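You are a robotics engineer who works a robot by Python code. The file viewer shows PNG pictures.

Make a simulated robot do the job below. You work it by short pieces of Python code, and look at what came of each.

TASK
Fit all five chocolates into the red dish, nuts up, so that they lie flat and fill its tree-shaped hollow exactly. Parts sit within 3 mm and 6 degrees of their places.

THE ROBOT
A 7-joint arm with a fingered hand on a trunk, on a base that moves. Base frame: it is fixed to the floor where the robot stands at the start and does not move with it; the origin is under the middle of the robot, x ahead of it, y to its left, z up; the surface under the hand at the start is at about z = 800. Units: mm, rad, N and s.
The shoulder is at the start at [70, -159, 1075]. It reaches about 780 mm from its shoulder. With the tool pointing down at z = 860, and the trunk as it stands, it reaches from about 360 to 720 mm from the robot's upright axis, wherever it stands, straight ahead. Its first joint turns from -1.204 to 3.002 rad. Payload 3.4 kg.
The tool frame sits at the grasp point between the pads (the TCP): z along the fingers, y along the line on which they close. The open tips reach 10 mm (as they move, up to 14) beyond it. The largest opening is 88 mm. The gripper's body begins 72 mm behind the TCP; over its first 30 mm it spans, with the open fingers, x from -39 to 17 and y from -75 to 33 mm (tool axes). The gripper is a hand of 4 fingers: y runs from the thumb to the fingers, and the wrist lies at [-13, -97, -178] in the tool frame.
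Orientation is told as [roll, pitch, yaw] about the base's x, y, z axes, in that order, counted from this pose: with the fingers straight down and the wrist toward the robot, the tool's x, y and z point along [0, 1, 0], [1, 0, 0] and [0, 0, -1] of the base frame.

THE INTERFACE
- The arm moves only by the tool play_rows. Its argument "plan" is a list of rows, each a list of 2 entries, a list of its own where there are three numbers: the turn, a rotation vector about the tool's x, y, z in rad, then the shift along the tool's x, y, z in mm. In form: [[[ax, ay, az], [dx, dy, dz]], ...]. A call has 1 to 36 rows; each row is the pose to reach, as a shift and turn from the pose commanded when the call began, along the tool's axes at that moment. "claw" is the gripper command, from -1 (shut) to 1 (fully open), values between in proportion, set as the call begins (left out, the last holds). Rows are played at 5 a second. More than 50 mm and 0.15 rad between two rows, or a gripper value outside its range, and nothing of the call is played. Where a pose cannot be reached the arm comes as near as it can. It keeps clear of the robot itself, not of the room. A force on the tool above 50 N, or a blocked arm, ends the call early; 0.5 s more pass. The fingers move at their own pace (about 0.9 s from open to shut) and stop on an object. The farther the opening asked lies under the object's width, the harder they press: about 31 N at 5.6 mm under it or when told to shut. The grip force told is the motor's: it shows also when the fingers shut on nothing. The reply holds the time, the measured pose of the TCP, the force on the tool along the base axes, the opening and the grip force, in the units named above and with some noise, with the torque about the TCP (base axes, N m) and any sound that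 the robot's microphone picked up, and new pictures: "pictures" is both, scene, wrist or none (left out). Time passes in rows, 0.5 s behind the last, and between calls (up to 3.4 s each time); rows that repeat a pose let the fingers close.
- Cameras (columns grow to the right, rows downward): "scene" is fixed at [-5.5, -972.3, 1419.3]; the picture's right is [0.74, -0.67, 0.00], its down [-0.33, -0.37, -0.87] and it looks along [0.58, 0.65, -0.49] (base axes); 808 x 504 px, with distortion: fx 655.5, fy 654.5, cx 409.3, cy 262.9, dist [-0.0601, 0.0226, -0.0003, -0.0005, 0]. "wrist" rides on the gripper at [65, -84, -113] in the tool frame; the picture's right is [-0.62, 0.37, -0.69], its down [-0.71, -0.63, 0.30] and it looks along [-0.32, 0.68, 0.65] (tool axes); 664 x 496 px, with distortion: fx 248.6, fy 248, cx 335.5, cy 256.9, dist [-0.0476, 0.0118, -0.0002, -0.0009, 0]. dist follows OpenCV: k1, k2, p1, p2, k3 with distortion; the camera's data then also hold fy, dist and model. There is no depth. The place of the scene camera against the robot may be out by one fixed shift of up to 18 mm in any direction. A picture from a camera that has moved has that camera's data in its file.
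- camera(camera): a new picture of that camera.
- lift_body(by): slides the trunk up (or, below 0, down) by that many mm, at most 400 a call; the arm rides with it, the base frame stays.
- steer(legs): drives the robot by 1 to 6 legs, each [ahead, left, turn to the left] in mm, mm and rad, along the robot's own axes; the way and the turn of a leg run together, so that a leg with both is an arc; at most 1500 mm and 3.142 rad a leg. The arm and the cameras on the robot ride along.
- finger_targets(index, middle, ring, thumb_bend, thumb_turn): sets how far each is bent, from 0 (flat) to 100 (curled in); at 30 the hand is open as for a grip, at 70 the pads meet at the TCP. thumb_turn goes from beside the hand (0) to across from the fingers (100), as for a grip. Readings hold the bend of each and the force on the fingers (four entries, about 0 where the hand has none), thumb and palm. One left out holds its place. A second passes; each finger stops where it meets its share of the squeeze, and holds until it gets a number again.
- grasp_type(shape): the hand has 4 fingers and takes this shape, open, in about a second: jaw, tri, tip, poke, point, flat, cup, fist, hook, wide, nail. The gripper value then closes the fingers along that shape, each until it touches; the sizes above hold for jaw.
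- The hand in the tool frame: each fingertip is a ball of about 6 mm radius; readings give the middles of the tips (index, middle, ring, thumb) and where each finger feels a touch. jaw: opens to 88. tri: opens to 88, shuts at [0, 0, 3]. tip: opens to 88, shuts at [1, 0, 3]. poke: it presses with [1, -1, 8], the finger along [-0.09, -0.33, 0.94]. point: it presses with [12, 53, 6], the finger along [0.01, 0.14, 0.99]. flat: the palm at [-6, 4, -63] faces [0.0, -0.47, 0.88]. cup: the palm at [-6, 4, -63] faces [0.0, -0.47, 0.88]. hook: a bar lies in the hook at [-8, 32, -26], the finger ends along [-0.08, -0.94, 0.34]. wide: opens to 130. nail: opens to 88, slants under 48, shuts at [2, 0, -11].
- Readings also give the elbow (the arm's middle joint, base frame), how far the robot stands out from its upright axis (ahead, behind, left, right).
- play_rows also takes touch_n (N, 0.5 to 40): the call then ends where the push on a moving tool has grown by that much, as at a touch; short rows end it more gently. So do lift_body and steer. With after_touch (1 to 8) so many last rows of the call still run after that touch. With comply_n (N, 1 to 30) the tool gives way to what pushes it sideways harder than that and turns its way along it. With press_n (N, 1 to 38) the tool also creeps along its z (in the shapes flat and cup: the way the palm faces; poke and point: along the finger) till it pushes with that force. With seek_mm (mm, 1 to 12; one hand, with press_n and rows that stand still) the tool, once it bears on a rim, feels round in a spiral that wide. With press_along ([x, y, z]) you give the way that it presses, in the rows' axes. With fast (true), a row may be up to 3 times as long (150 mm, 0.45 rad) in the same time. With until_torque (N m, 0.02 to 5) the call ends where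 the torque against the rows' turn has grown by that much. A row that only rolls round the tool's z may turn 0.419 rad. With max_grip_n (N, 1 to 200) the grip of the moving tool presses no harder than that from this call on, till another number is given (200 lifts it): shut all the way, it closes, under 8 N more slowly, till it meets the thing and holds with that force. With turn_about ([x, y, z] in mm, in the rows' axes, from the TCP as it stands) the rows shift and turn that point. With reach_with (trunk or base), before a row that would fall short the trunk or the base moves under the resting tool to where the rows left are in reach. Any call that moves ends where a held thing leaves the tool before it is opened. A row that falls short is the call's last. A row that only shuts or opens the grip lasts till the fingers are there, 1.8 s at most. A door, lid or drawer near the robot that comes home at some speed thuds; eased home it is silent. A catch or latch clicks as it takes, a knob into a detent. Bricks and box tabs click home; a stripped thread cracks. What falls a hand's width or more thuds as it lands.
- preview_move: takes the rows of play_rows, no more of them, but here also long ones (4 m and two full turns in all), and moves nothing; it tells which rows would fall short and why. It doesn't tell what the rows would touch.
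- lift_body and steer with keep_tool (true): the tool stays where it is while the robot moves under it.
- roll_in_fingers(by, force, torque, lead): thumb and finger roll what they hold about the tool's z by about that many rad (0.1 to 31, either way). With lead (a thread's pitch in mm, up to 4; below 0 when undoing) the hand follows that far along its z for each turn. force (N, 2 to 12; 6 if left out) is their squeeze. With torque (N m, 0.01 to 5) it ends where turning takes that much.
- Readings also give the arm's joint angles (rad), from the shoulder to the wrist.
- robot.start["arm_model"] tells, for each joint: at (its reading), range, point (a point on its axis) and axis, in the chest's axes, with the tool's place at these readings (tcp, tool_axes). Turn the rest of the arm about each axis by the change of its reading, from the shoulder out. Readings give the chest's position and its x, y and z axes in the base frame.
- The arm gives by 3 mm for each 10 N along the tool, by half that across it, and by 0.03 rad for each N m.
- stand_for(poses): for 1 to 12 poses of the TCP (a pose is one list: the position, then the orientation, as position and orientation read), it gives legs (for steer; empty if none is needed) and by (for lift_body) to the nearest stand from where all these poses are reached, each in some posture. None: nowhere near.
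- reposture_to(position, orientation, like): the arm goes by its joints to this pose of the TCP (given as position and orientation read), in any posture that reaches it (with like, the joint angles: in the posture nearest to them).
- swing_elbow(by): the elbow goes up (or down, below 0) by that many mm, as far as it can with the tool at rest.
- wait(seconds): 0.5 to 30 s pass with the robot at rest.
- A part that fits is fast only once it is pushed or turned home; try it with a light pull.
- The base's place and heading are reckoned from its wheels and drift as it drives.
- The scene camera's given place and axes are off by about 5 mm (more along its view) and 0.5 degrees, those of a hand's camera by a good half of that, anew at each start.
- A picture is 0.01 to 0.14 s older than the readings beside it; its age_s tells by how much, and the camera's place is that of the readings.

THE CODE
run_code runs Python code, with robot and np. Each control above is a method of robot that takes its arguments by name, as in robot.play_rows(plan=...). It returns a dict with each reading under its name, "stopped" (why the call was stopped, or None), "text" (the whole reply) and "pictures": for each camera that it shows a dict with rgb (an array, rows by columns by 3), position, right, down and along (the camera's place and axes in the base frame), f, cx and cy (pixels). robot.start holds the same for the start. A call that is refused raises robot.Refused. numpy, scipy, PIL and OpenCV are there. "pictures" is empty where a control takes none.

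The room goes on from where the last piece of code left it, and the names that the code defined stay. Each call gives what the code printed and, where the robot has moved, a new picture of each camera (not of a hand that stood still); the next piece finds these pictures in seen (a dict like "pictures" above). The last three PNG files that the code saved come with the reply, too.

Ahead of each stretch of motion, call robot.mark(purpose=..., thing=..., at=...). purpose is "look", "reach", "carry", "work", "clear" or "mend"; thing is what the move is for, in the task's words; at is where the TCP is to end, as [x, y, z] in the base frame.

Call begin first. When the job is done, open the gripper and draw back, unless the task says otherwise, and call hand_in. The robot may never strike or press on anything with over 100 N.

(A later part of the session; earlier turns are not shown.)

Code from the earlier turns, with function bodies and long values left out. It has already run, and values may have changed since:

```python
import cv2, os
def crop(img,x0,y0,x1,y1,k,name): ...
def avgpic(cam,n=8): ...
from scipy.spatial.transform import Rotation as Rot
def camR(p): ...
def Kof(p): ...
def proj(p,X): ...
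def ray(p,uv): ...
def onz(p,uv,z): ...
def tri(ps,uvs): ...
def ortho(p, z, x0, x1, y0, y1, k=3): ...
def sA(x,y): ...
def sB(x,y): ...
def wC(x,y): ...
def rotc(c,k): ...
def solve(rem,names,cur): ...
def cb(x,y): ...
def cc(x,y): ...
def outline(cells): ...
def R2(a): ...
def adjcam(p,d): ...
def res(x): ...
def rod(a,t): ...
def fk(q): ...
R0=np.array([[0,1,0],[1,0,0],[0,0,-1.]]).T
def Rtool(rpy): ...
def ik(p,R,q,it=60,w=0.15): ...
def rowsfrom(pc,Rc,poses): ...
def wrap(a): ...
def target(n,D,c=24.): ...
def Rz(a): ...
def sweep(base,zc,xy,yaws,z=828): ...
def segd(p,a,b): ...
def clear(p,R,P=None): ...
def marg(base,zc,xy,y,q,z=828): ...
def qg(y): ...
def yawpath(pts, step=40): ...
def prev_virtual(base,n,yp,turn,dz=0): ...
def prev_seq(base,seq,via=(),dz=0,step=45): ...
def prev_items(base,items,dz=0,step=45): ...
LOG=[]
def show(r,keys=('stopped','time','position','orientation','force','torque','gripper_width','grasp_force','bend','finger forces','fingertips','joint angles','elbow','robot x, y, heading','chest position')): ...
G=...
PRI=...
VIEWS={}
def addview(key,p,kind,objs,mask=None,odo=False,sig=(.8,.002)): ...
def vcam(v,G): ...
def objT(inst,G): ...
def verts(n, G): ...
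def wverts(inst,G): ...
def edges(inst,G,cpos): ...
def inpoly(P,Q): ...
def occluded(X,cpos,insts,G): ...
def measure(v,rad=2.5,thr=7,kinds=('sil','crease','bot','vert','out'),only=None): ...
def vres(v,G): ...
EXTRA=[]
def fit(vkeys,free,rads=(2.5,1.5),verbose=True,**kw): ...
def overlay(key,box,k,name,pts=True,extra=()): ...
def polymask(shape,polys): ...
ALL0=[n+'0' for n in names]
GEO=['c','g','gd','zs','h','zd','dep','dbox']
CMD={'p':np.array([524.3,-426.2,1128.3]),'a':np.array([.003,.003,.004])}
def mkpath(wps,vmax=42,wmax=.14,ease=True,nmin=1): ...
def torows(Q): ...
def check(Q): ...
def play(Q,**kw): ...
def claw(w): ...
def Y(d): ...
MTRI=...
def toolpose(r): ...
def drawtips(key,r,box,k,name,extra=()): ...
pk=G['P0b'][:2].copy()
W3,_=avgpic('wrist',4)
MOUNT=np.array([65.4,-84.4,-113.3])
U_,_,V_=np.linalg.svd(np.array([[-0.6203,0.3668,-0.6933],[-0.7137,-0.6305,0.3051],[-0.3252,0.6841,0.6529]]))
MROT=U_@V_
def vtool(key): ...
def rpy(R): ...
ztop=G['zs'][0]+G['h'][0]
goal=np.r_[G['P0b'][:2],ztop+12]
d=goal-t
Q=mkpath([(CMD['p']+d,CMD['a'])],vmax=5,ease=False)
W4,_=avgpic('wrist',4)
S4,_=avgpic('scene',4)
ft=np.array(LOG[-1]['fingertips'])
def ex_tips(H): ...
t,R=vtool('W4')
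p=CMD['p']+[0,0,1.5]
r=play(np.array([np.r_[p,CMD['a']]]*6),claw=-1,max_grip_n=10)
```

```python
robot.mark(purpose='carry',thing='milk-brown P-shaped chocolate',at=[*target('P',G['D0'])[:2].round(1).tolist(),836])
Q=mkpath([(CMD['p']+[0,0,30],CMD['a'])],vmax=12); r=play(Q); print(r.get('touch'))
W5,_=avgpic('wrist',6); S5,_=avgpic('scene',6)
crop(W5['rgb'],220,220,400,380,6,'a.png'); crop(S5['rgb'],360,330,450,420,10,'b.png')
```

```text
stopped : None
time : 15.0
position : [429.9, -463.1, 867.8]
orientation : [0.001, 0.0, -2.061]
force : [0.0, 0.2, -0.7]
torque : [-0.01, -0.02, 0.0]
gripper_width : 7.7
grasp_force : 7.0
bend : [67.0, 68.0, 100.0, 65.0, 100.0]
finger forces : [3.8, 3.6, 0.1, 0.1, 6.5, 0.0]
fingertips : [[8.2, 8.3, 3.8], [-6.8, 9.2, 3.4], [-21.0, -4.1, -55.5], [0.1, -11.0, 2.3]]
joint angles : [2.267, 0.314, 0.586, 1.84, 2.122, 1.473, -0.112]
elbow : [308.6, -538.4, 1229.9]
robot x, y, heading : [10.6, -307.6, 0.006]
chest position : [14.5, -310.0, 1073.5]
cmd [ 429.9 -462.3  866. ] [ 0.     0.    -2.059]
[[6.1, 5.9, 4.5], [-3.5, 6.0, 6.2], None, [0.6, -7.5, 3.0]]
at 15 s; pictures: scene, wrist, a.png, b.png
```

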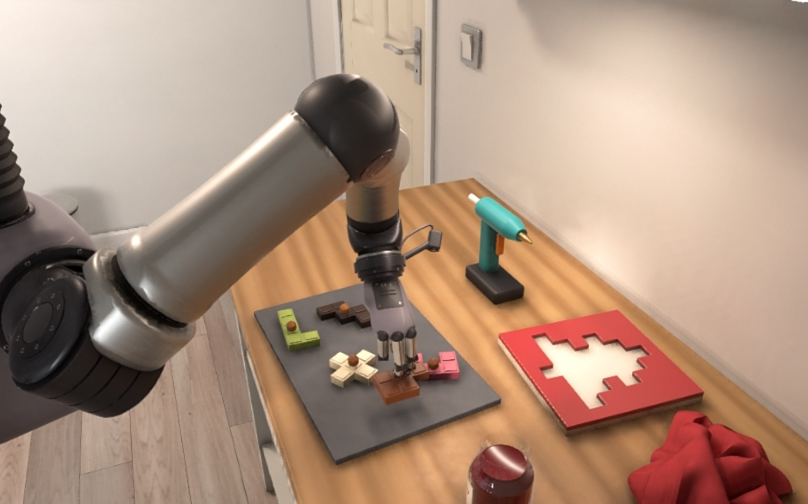

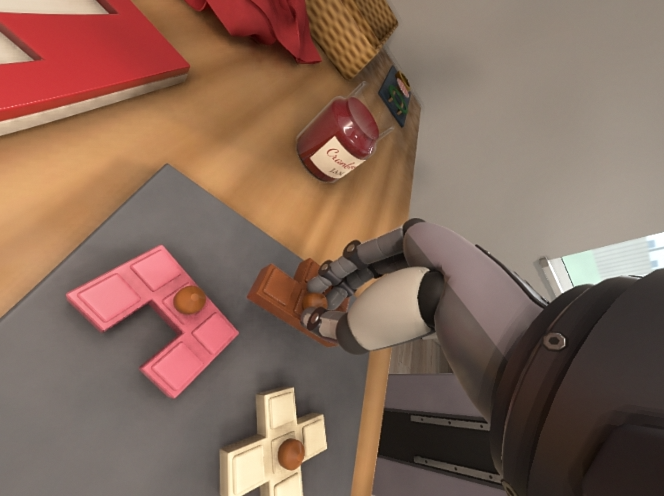

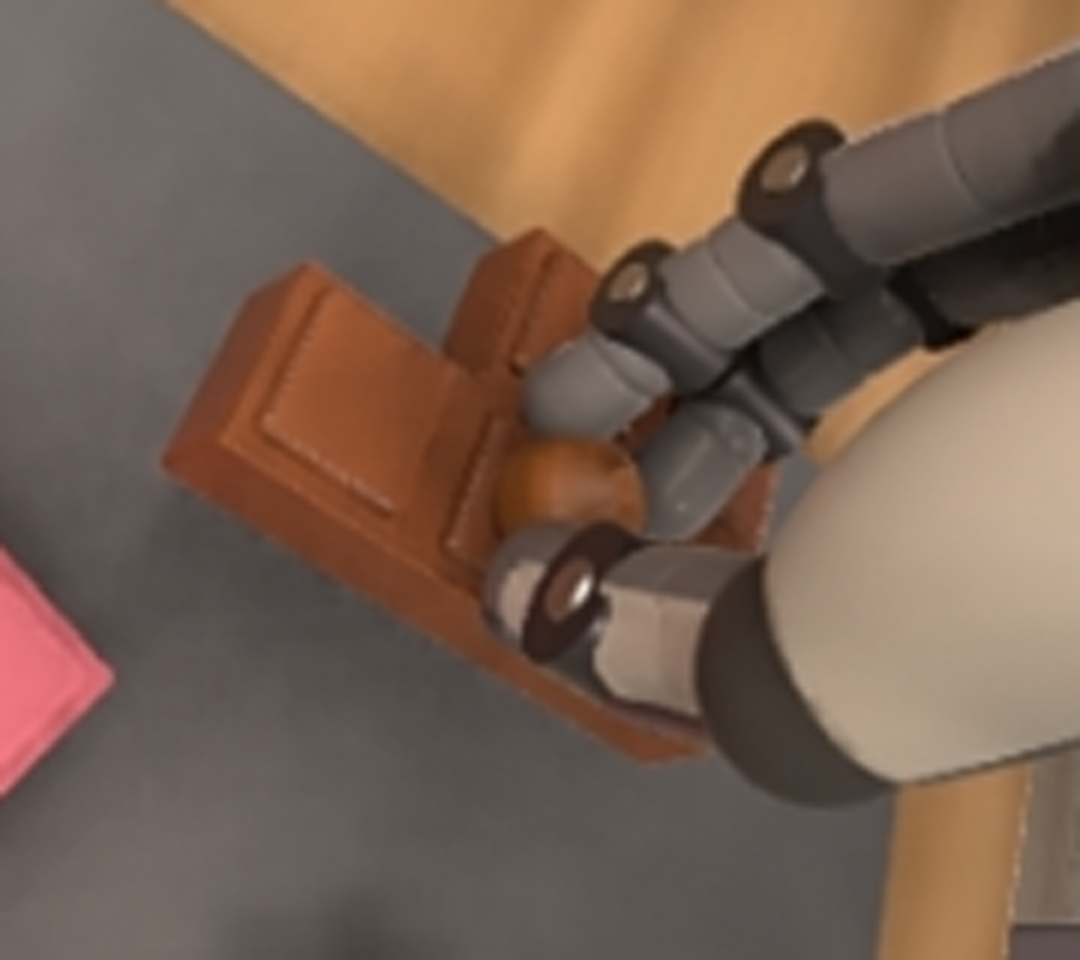

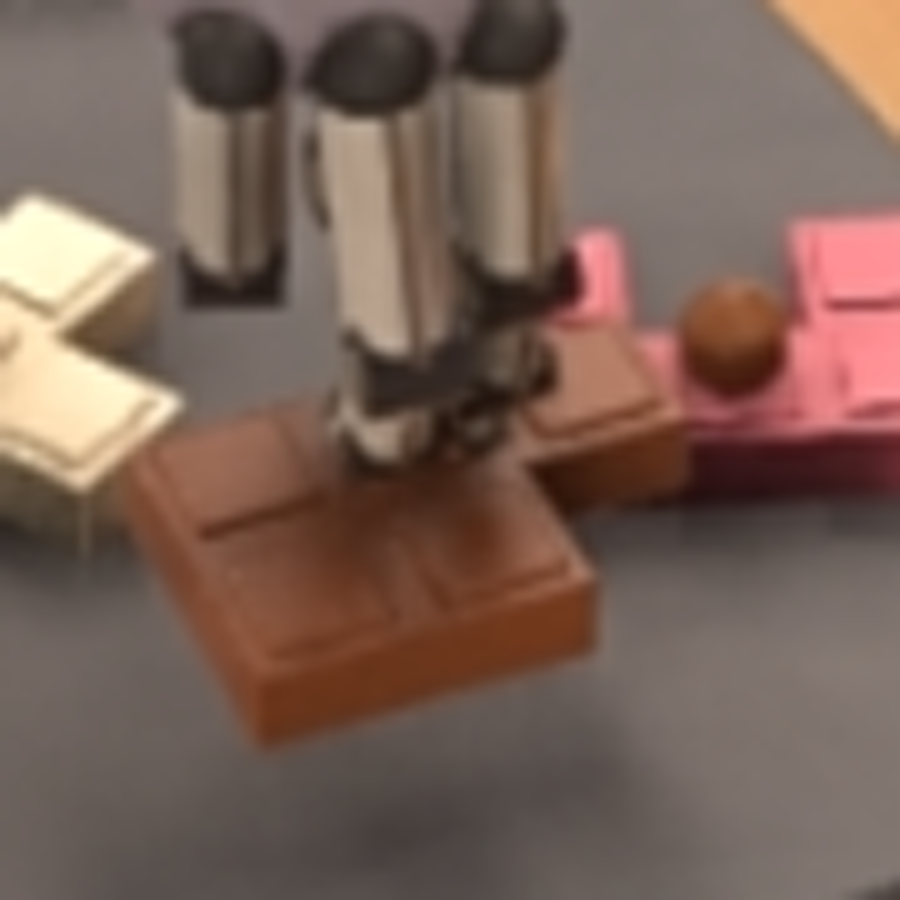

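```python
MSHUT=polymask((496,664),[[(298,320),(303,307),(304,283),(316,270),(320,260),(332,257),(342,238),(360,236),(410,213),(520,270),(664,260),(664,496),(485,496),(483,410),(438,342),(360,357),(345,354),(336,344),(320,339),(300,329)]])
def handmask(cam,t,R,op=0):
    m=np.zeros((504,808),np.uint8)
    ch=[[(8,9+op,3,8),(10,20+op,-10,10),(12,30+op*.6,-26,10),(12,26,-65,11)],[(-7,9+op,3,8),(-7,22+op,-10,10),(-7,34+op*.6,-28,10),(-8,28,-68,11)],[(-21,-4,-52,9),(-23,5,-32,10),(-26,28,-33,11),(-28,26,-68,11)],
        [(0,-11-op,2,8),(0,-21-op,-14,11),(0,-30-op*.6,-45,13),(-3,-40,-90,20)],[(-8,15,-80,30),(-8,-20,-100,36),(-10,-60,-135,36),(-13,-97,-178,48)]]
    for c in ch:
        c=np.array(c,float)
        for a,b in zip(c[:-1],c[1:]):
            for q in np.linspace(a,b,8):
                X=t+R@q[:3]; u=proj(cam,X); cv2.circle(m,tuple(np.round(u).astype(int).tolist()),int(np.ceil(q[3]*cam['f']/((X-cam['position'])@cam['along']))),1,-1)
    return m>0
def relpose(inst,key):
    t,R=vtool(key); Ro,to=objT(inst,G); return R.T@(to-t),R.T@Ro
def setpose6(inst,to,Ro):
    z=Ro[:,2]; ax=np.cross([0,0,1],z); rv=ax/max(np.linalg.norm(ax),1e-9)*np.arccos(np.clip(z[2],-1,1)); Ry=Rot.from_rotvec(-rv).as_matrix()@Ro
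    G[inst]=np.r_[to[:2],np.arctan2(Ry[1,0],Ry[0,0]),to[2],rv[:2]]
addview('W5',W5,'wrist',['U0','X0','D0'],MSHUT); fit(['W5'],['vW5'],rads=(4,2.5,1.5))
t,R=vtool('W5'); print(t,rpy(R))
G['Ph5']=np.r_[t[:2],G['P0b'][2],t[2]-12.5,0,0]
VIEWS['W5']['objs']=['U0','X0','D0','Ph5']
addview('S5',S5,'scene',['Ph5'],handmask(vcam(VIEWS['S0'],G),t,R))
fit(['W5','S5'],['Ph5'],rads=(4,2.5,1.5),thr=4)
print('tilt deg',np.degrees(G['Ph5'][4:]),relpose('Ph5','W5'))
overlay('W5',(220,220,400,380),6,'a.png'); overlay('S5',(360,330,450,420),10,'b.png')
```

```text
vW5 [-1.107 -0.066 -0.226 -0.     0.     0.002] +- [0.224 0.27  0.141 0.002 0.001 0.001]
W5 {'U0': 167, 'X0': 180} med px 0.068
[ 428.859 -461.769  867.52 ] [ 0.003  0.003 -2.06 ]
Ph5 [ 430.319 -462.539   -0.359  855.292    0.004   -0.048] +- [0.182 0.173 0.006 0.297 0.015 0.011]
W5 {'U0': 163, 'X0': 180, 'Ph5': 63} med px 0.078
S5 {'Ph5': 66} med px 0.107
tilt deg [ 0.203 -2.741] (array([ 1.611,  0.028, 12.233]), array([[ 0.991, -0.131, -0.037],
       [-0.13 , -0.991,  0.023],
       [-0.04 , -0.018, -0.999]]))
at 15 s; pictures: a.png, b.png
```

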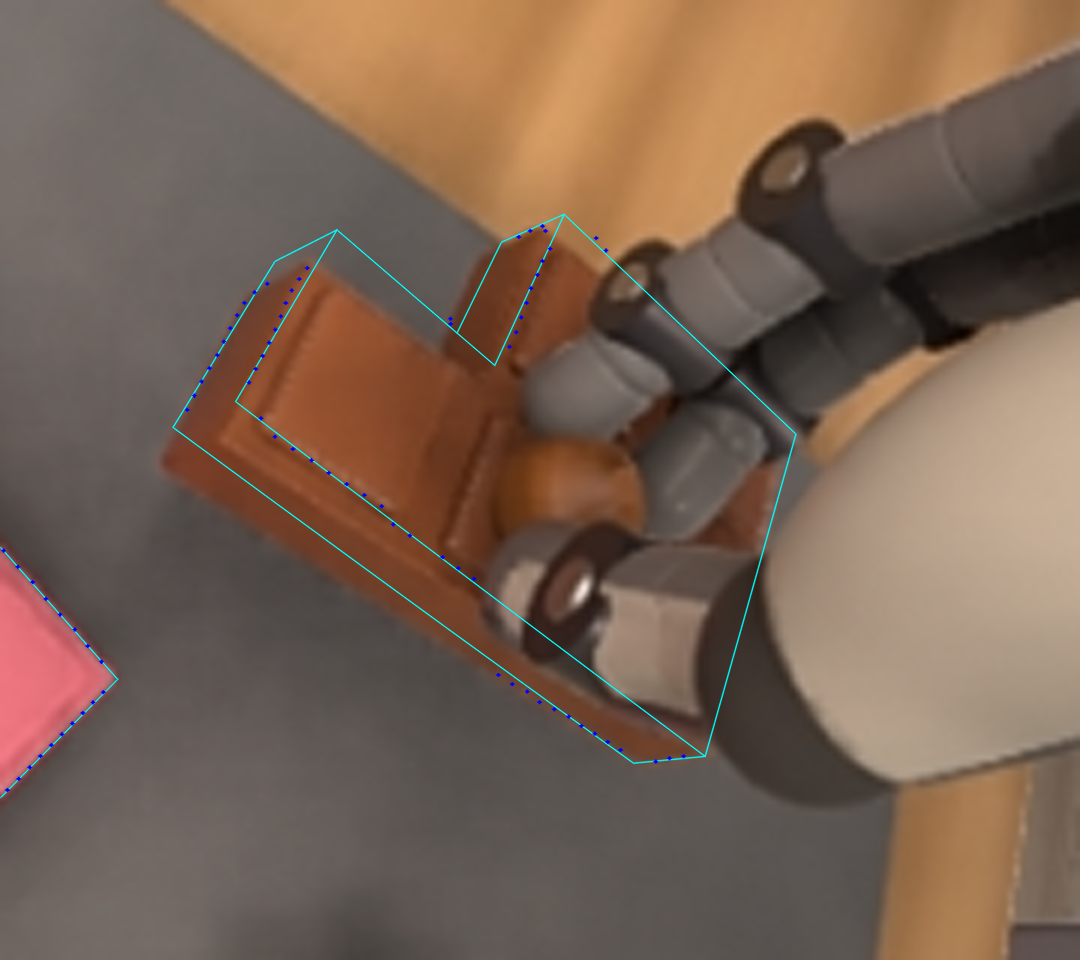

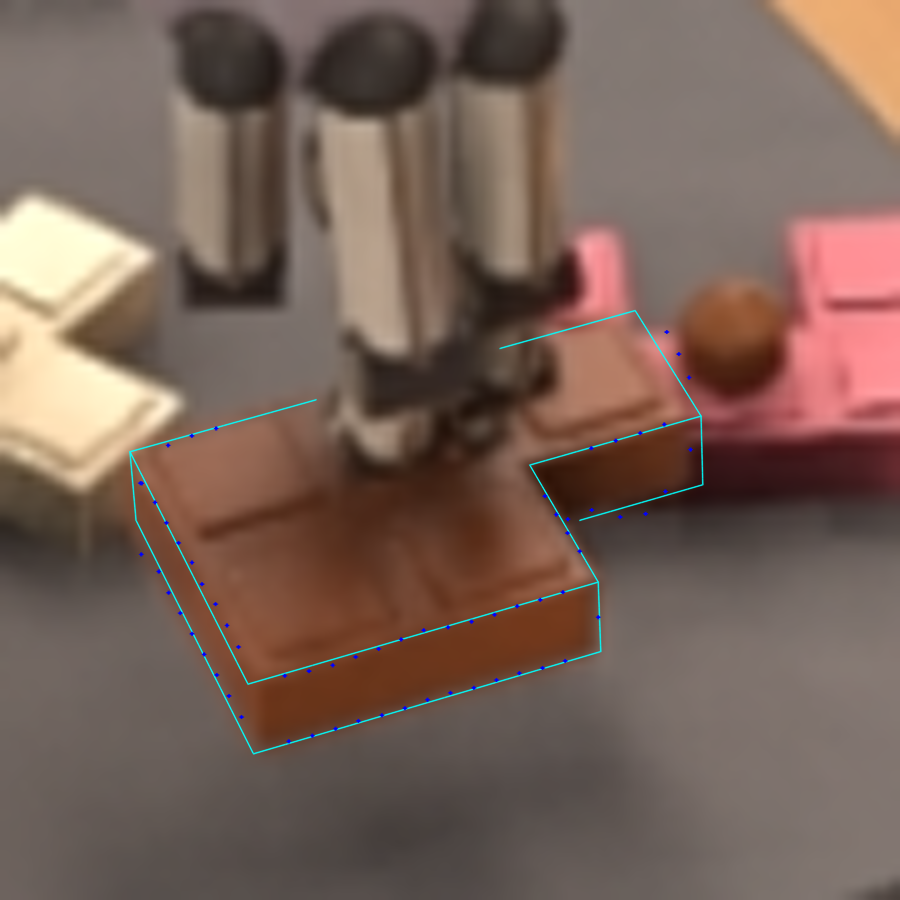

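```python
def score(vkeys,inst):
    sc_=0
    for k in vkeys:
        v=VIEWS[k]
        if inst not in v['E']: continue
        A=v['E'][inst]; r=vres(dict(v,E={inst:A}),G)*.3/A[:,7]; sc_+=(A[:,7]*np.exp(-.5*(r/.35)**2)).sum()
    return sc_
def multifit(vkeys,inst,dy=(-8,-4,0,4,8),dxy=((0,0),),thr=4):
    x0=G[inst].copy(); best=None; ex=EXTRA[:]; EXTRA[:]=[]; out=[]
    for a in dy:
        for d in dxy:
            G[inst]=x0.copy(); G[inst][2]+=np.radians(a); G[inst][:2]+=d
            fit(vkeys,[inst],rads=(3.5,2,1.2),verbose=False,thr=thr,only=[inst]); sc_=score(vkeys,inst); out.append(round(float(sc_)))
            if best is None or sc_>best[0]: best=(sc_,G[inst].copy())
    G[inst]=best[1]; EXTRA[:]=ex; print('scores',out)
G['Ph5']=np.r_[t[:2],G['P0b'][2],t[2]-12.5,0,0]
multifit(['W5','S5'],'Ph5')
fit(['W5','S5'],['Ph5'],rads=(1.2,),thr=4)
print('tilt deg',np.degrees(G['Ph5'][4:]),'turned',np.degrees(G['Ph5'][2]-G['P0b'][2]),relpose('Ph5','W5'))
overlay('W5',(220,220,400,380),6,'a.png'); overlay('S5',(360,330,450,420),10,'b.png')
```

```text
scores [25, 29, 38, 62, 62]
Ph5 [ 430.306 -461.065   -0.305  854.235    0.026   -0.015] +- [0.147 0.131 0.005 0.287 0.011 0.009]
W5 {'U0': 163, 'X0': 180, 'Ph5': 108} med px 0.084
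S5 {'Ph5': 63} med px 0.09
tilt deg [ 1.512 -0.86 ] turned 3.3687340048795917 (array([ 0.903, -1.263, 13.292]), array([[ 0.983, -0.184,  0.002],
       [-0.184, -0.983,  0.027],
       [-0.003, -0.027, -1.   ]]))
at 15 s; pictures: a.png, b.png
```

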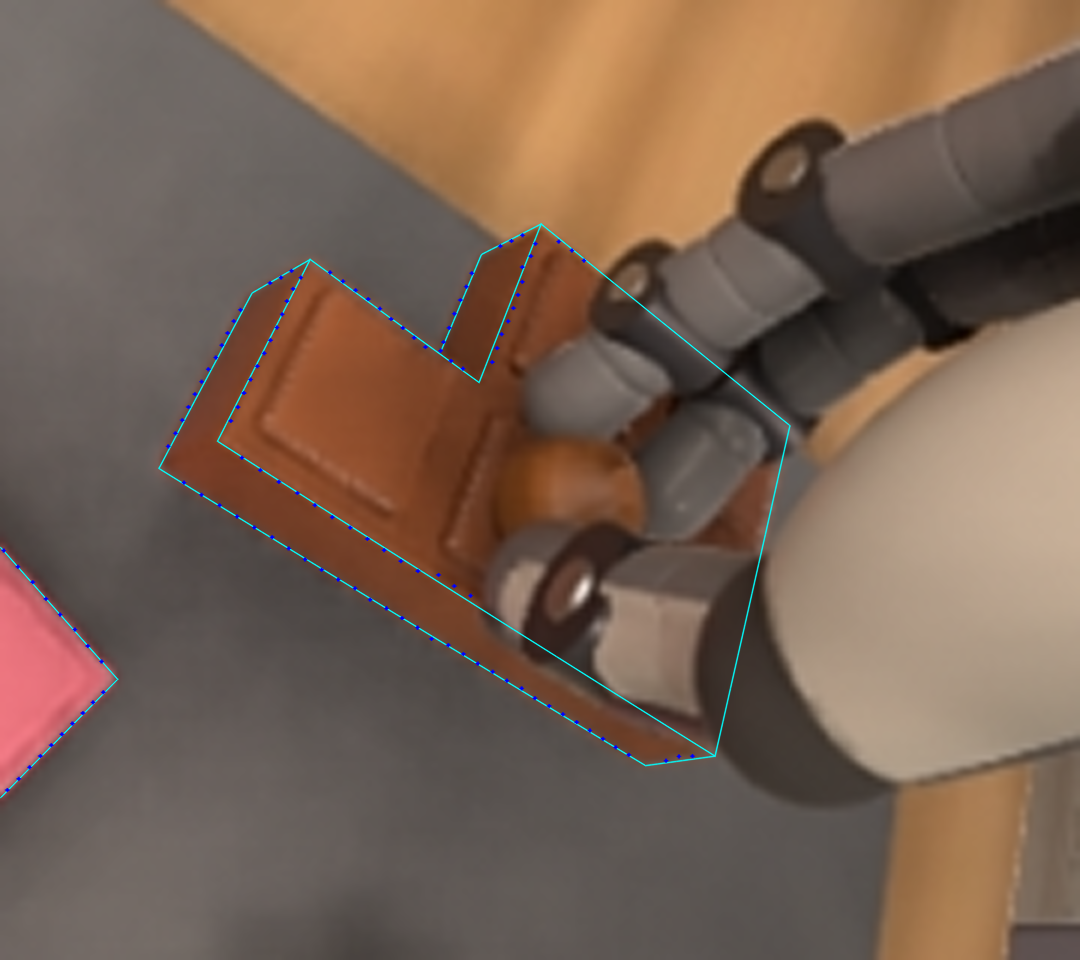

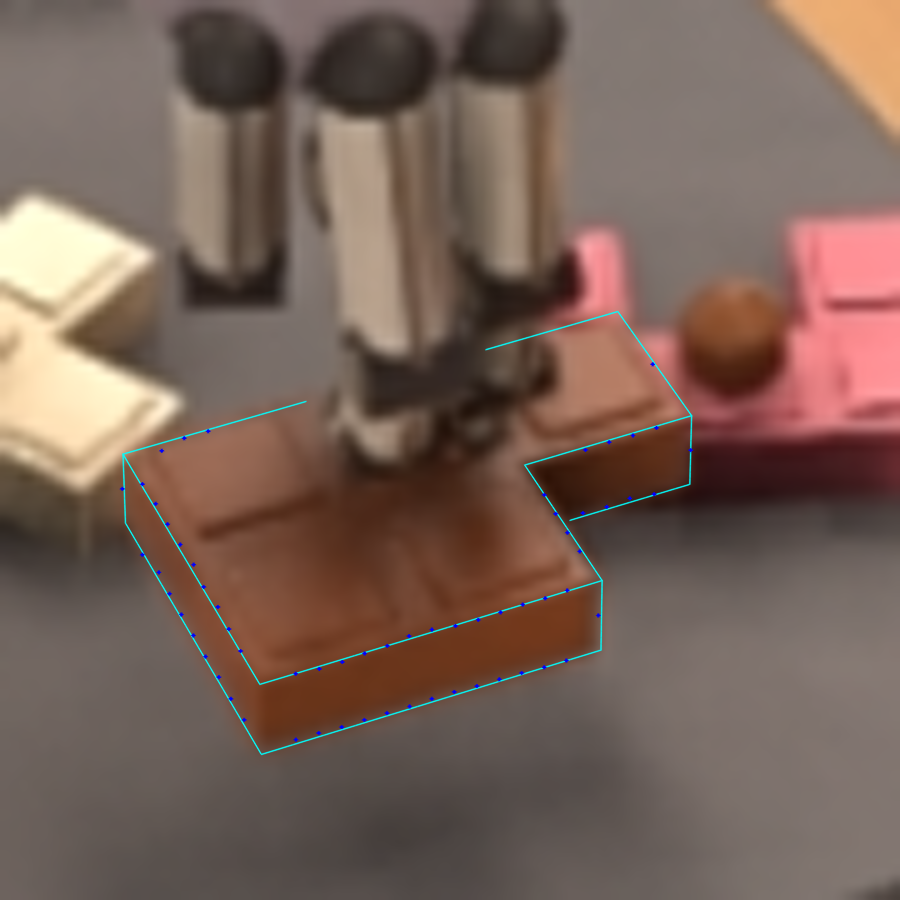

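```python
def toolfor(inst,key,tgt,ztop,level=1.):
    # tool pose that brings the held piece to tgt=(x,y,angle), top face at ztop
    tr,Rr=relpose(inst,key); t,R=vtool(key); a=G[inst]
    Ro=Rz(tgt[2]) if level==1 else Rot.from_rotvec(Rz(wrap(tgt[2]-a[2]))@np.r_[a[4:],0]*(1-level)).as_matrix()@Rz(tgt[2])
    Rt=Ro@Rr.T; return np.r_[tgt[:2],ztop]-Rt@tr,Rt
def unwrapto(a,ref): a=np.array(a); a[2]=ref+wrap(a[2]-ref); return a
ZSEAT=lambda: G['zd'][0]-G['dep'][0]+G['h'][0]
tg=target('P',G['D0']); p,Rt=toolfor('Ph5','W5',tg,ZSEAT()+12); a=unwrapto(rpy(Rt),np.radians(-30)); print(tg,p,np.degrees(a))
Q=mkpath([([470,-474,885],Y(-103)),(np.r_[p[:2]+[-25,8],875],a-[0,0,.1]),(p,a)],vmax=32,wmax=.13)
assert check(Q); r=play(Q)
W6,_=avgpic('wrist',6); S6,_=avgpic('scene',6)
crop(W6['rgb'],150,170,420,440,4,'a.png'); crop(S6['rgb'],490,290,710,440,6,'b.png')
```

```text
[ 659.281 -529.915    1.157] [ 659.495 -531.193  849.005] [  0.136  -1.572 -34.307]
rows 14 clearance {'gun': 63, 'jar': 123, 'cloth': 157, 'wall': 145}
every row is in reach
stopped : None
time : 19.2
position : [658.6, -532.4, 850.3]
orientation : [0.005, -0.033, -0.602]
force : [-0.3, -0.2, -0.4]
torque : [0.03, 0.02, 0.02]
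gripper_width : 6.3
grasp_force : 7.4
bend : [67.0, 69.0, 100.0, 66.0, 100.0]
finger forces : [5.5, 3.3, 0.0, 0.0, 5.8, 0.1]
fingertips : [[6.9, 10.0, 3.9], [-8.5, 6.5, 3.1], [-21.0, -4.1, -55.5], [0.1, -11.0, 2.3]]
joint angles : [2.039, 0.454, 0.559, 1.34, 1.429, 0.813, -1.545]
elbow : [326.3, -576.5, 1171.9]
robot x, y, heading : [10.6, -307.6, 0.006]
chest position : [14.4, -310.4, 1074.3]
cmd [ 659.495 -531.193  849.005] [ 0.002 -0.027 -0.599]
at 19 s; pictures: scene, wrist, a.png, b.png
```

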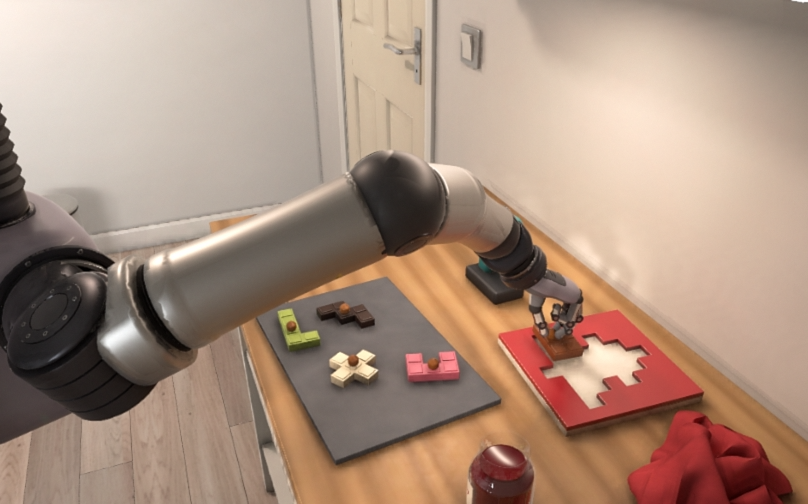

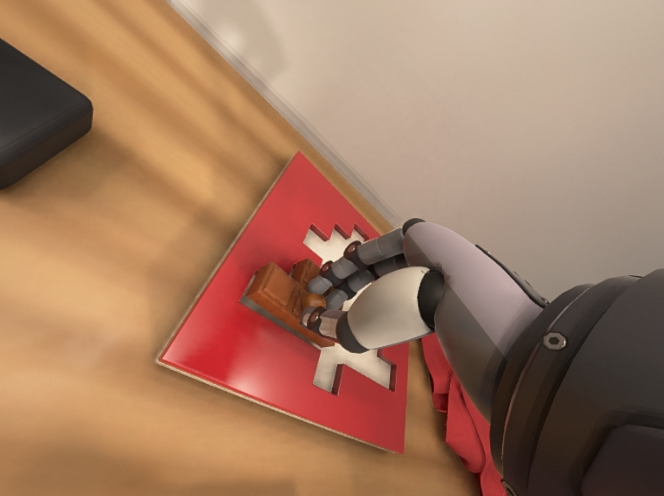

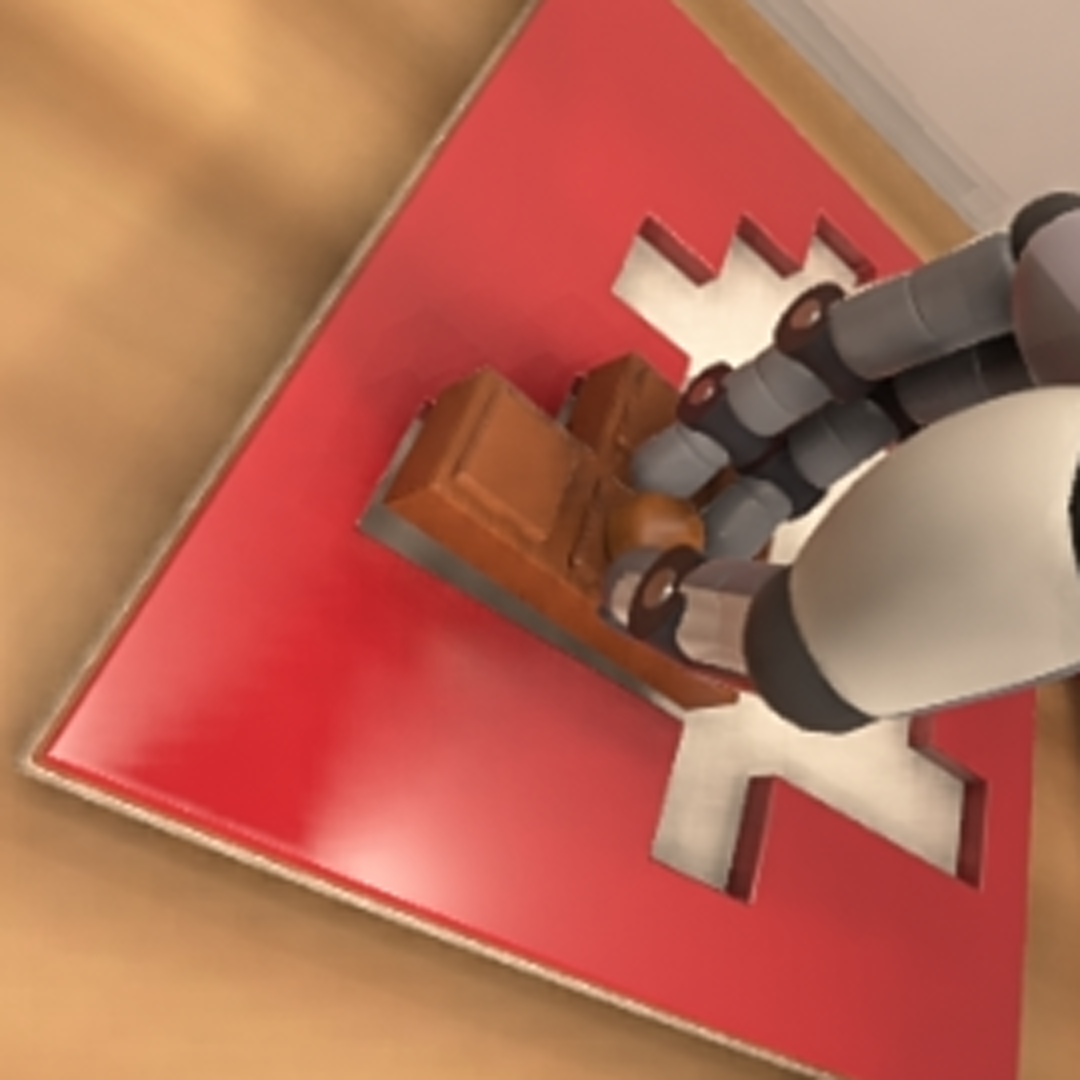

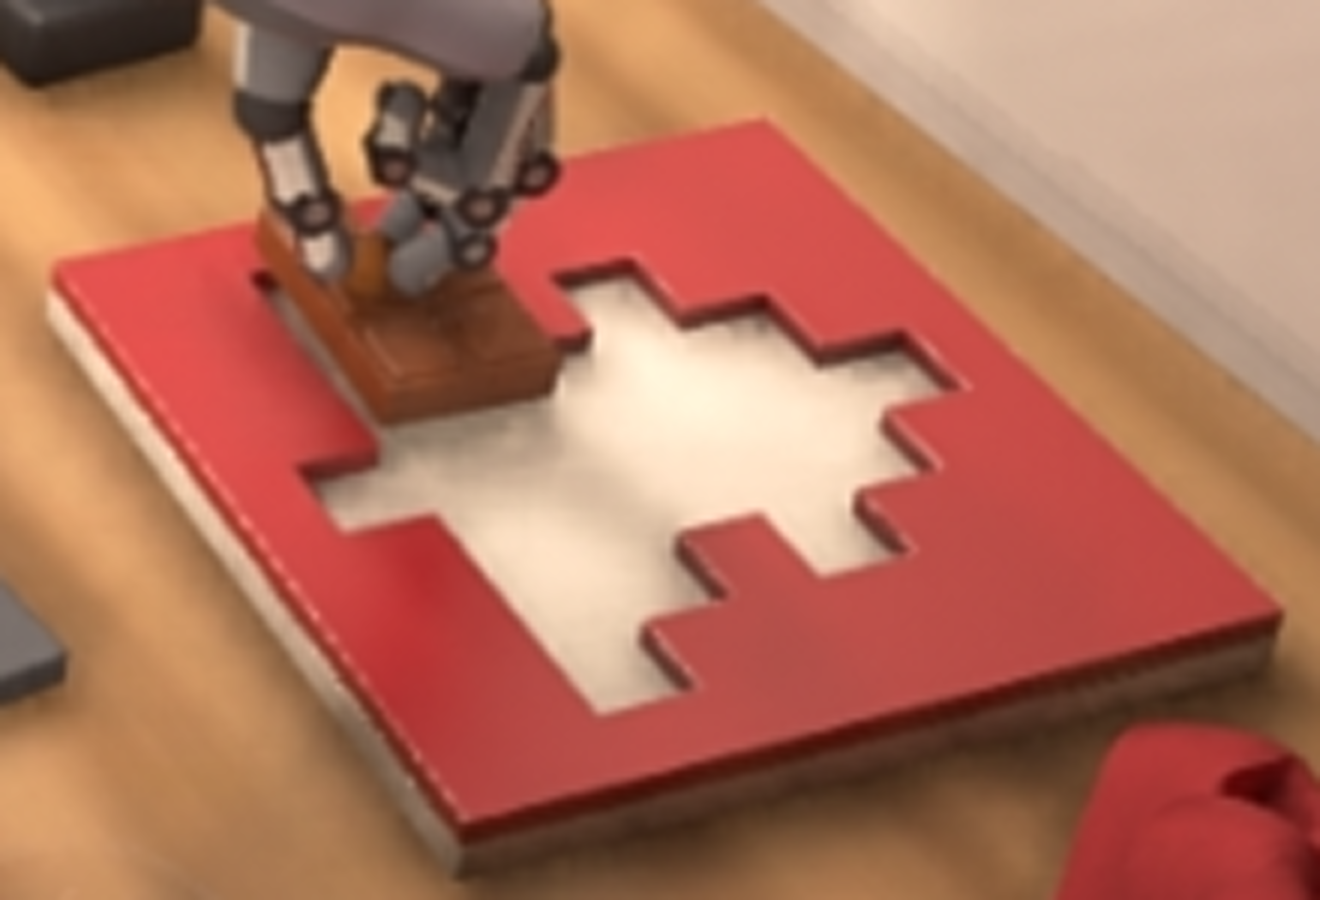

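```python
print(LOG[-1].get('touch'))
def predict(inst_old,key_old,inst_new,key_new):
    tr,Rr=relpose(inst_old,key_old); t,R=vtool(key_new); setpose6(inst_new,t+R@tr,R@Rr)
addview('W6',W6,'wrist',['D0'],MSHUT); predict('Ph5','W5','Ph6','W6'); VIEWS['W6']['objs']=['D0','Ph6']
fit(['W6'],['vW6'],rads=(4,2.5,1.5),only=['D0']); t,R=vtool('W6'); print(t,rpy(R))
predict('Ph5','W5','Ph6','W6'); print(G['Ph6'])
addview('S6',S6,'scene',['D0','Ph6'],handmask(vcam(VIEWS['S0'],G),t,R))
multifit(['W6','S6'],'Ph6')
KEYS=['S0','W0','W1','S2','W2','W3','W4']; BASEFREE=GEO+['sc','mt','odo','vW0','vW1','vW2','vW3','vW4','P0b']+ALL0
fit(KEYS+['W6','S6'],BASEFREE+['vW6','Ph6'],rads=(1.3,),verbose=False,thr=5)
print({k:G[k] for k in GEO+['sc','mt','vW6','D0','Ph6']})
def report(inst,n=None):
    n=inst[0]; tg=target(n,G['D0'],G['c'][0]); a=G[inst]; d=R2(G['D0'][2]).T@(a[:2]-tg[:2])
    print(inst,'off in dish axes (u,v)',d,'angle deg',round(float(np.degrees(wrap(a[2]-tg[2]))),2),*(('above seat',round(float(a[3]-ZSEAT()),2),'tilt deg',np.degrees(a[4:])) if len(a)==6 else ()))
report('Ph6'); print(relpose('Ph6','W6'))
overlay('W6',(200,200,420,410),5,'a.png'); overlay('S6',(510,300,660,415),8,'b.png')
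```

```text
[[5.1, 6.7, 4.0], [-5.0, 5.1, 5.5], None, [0.2, -6.8, 3.0]]
vW6 [ 1.015  0.097 -0.745  0.    -0.    -0.003] +- [0.237 0.195 0.323 0.001 0.001 0.001]
W6 {'D0': 242} med px 0.125
[ 659.904 -531.637  849.446] [ 0.004 -0.032 -0.601]
[ 659.752 -530.376    1.154  836.124   -0.001   -0.004]
scores [41, 56, 56, 56, 24]
{'c': array([23.954]), 'g': array([0.502]), 'gd': array([0.544]), 'zs': array([811.762]), 'h': array([11.916]), 'zd': array([818.352]), 'dep': array([6.361]), 'dbox': array([-104.787,  104.914,  -36.031,  176.699]), 'sc': array([  3.758,   2.33 , -14.285,  -0.004,   0.007,   0.009]), 'mt': array([ 1.356, -0.645, -3.93 ,  0.   ,  0.003,  0.002]), 'vW6': array([ 0.303,  0.01 , -0.366, -0.   , -0.   , -0.002]), 'D0': array([ 617.465, -564.337,   -1.984]), 'Ph6': array([ 659.178, -529.129,    1.149,  836.288,    0.096,   -0.003])}
Ph6 off in dish axes (u,v) [-1.083  0.121] angle deg -0.49 above seat 12.38 tilt deg [ 5.525 -0.159]
(array([ 2.013, -1.968, 13.496]), array([[ 0.981, -0.179, -0.077],
       [-0.172, -0.981,  0.084],
       [-0.091, -0.069, -0.993]]))
at 19 s; pictures: a.png, b.png
```

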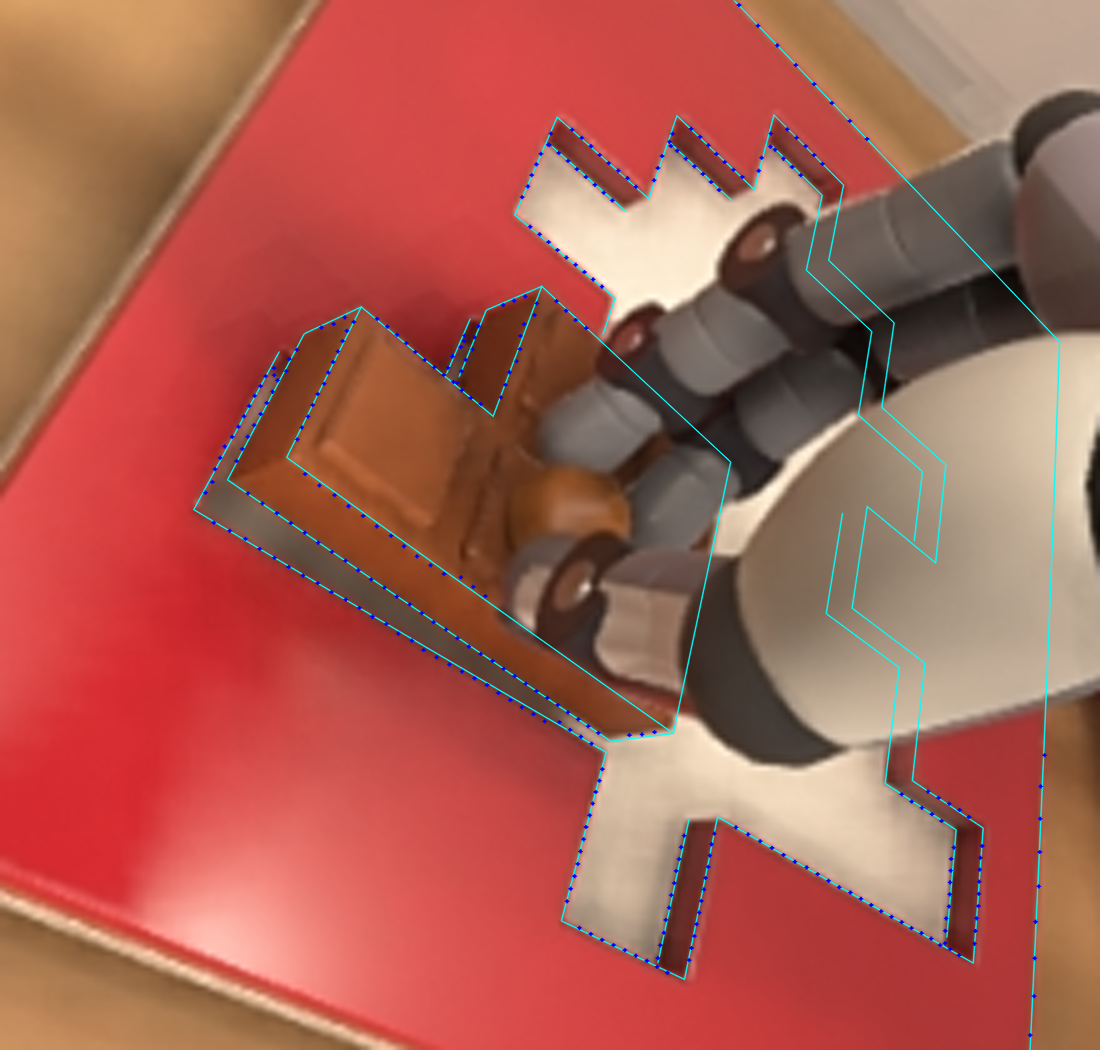

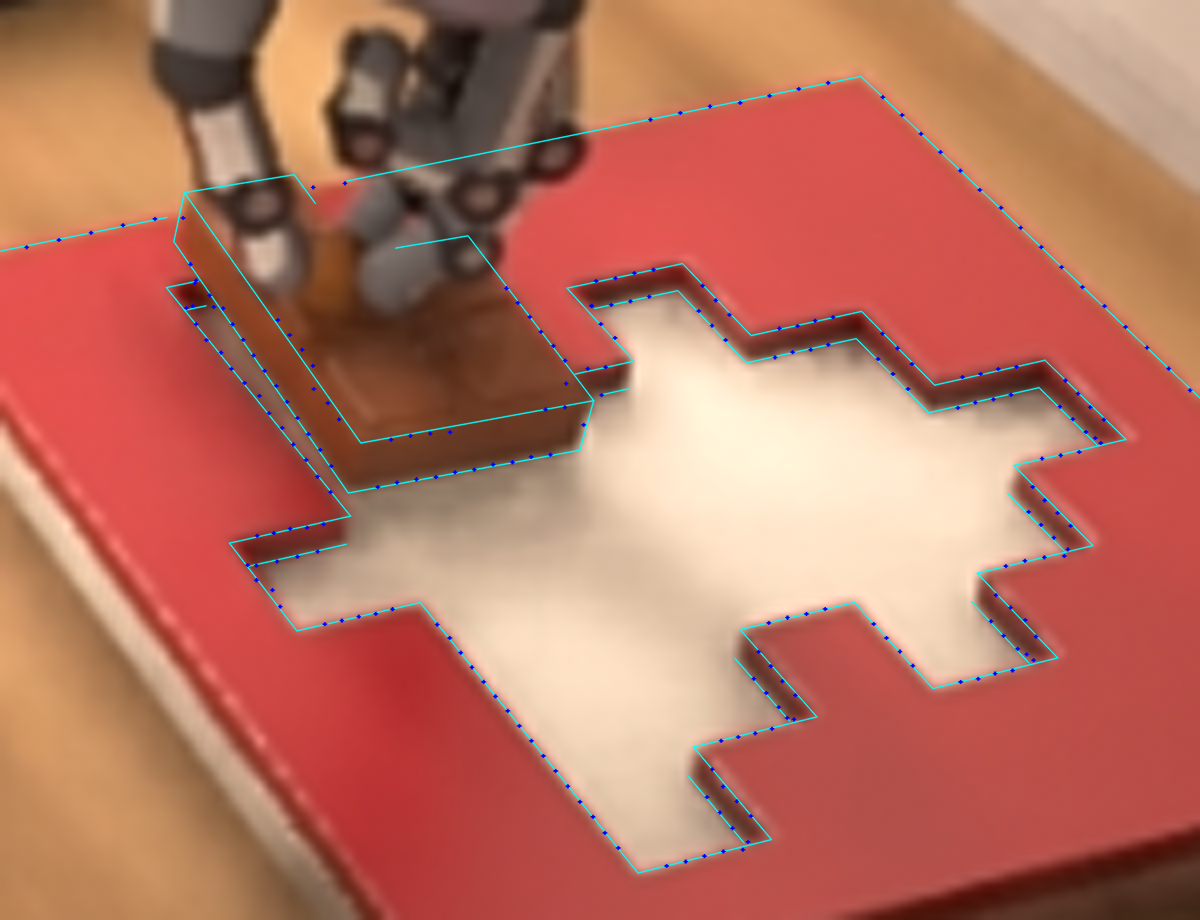

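```python
def corr(inst,key,tg,ztop,level=1.):
    # commanded pose that applies the needed change to the measured tool pose
    p,Rt=toolfor(inst,key,tg,ztop,level); t,R=vtool(key); dR=Rt@R.T
    return CMD['p']+(p-t),unwrapto(rpy(dR@Rtool(CMD['a'])),CMD['a'][2])
def tgt(n,du=0,dv=0,da=0):
    t=target(n,G['D0'],G['c'][0]); t[:2]+=R2(G['D0'][2])@[du,dv]; t[2]+=np.radians(da); return t
NV=[6]
def look(held=None,prev=None,others=('D0',),mask=None,op=0,dy=(-3,0,3),n=5,pic=True,box=None):
    NV[0]+=1; k=str(NV[0]); w,sk='W'+k,'S'+k; Wp,_=avgpic('wrist',n); Sp,_=avgpic('scene',n); others=list(others)
    addview(w,Wp,'wrist',others,MSHUT if mask is None else mask); inst=None
    if held: inst=held+'h'+k; predict(*prev,inst,w); VIEWS[w]['objs']=others+[inst]
    ex=EXTRA[:]; EXTRA[:]=[]
    fit([w],['v'+w],rads=(4,2.5,1.3),only=others,verbose=False); t,R=vtool(w)
    addview(sk,Sp,'scene',VIEWS[w]['objs'][:],handmask(vcam(VIEWS['S0'],G),t,R,op))
    if held:
        predict(*prev,inst,w); multifit([w,sk],inst,dy=dy); fit([w,sk],['v'+w,inst],rads=(1.2,),thr=5,verbose=False); report(inst); tr,Rr=relpose(inst,w); print('in tool',tr,'normal',Rr[:,2],'yaw',np.degrees(np.arctan2(Rr[1,0],Rr[0,0])).round(2))
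    else: measure(VIEWS[sk],1.5)
    EXTRA[:]=ex; t,R=vtool(w); print(w,'tool',t,rpy(R),'v',G['v'+w],'med px',[round(float(np.median(np.abs(vres(VIEWS[q],G)))*.3),3) for q in (w,sk)])
    if pic:
        u=proj(vcam(VIEWS[sk],G),t-[0,0,15]).astype(int); x0=int(np.clip(u[0]-80,0,648)); y0=int(np.clip(u[1]-55,0,384))
        overlay(w,box or (180,180,430,430),4,'a.png'); overlay(sk,(x0,y0,x0+160,y0+120),7,'b.png')
    return inst,w
p,a=corr('Ph6','W6',tgt('P',du=.8),ZSEAT()+8.3); print(p-CMD['p'],np.degrees(a))
Q=mkpath([(p,a)],vmax=4,wmax=.04,ease=False); r=play(Q); print(r.get('touch'))
cur=look('P',('Ph6','W6'))
```

```text
[-0.818 -0.359 -3.898] [ -4.53   -4.547 -33.564]
stopped : None
time : 20.5
position : [657.9, -531.5, 847.1]
orientation : [-0.081, -0.081, -0.588]
force : [0.5, -0.4, -0.4]
torque : [-0.01, -0.05, 0.0]
gripper_width : 6.3
grasp_force : 7.1
bend : [67.0, 69.0, 100.0, 66.0, 100.0]
finger forces : [5.4, 3.6, 0.1, 0.0, 6.2, 0.0]
fingertips : [[6.9, 10.0, 3.9], [-8.5, 6.5, 3.1], [-21.0, -4.1, -55.5], [0.1, -11.0, 2.3]]
joint angles : [2.03, 0.394, 0.531, 1.335, 1.388, 0.862, -1.517]
elbow : [334.7, -563.9, 1171.2]
robot x, y, heading : [10.6, -307.6, 0.006]
chest position : [14.4, -310.4, 1074.3]
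cmd [ 658.677 -531.552  845.108] [-0.079 -0.079 -0.586]
[[4.5, 6.2, 3.8], [-5.6, 5.6, 4.9], None, [0.1, -7.0, 3.1]]
scores [58, 58, 58]
Ph7 off in dish axes (u,v) [ 0.169 -0.19 ] angle deg 0.64 above seat 8.64 tilt deg [0.137 0.418]
in tool [ 2.018 -1.78  13.823] normal [-0.079  0.086 -0.993] yaw -10.7
W7 tool [ 658.458 -531.266  846.58 ] [-0.081 -0.079 -0.588] v [ 1.576 -0.888  0.004 -0.001 -0.     0.   ] med px [0.089, 0.071]
at 20 s; pictures: scene, wrist, a.png, b.png
```

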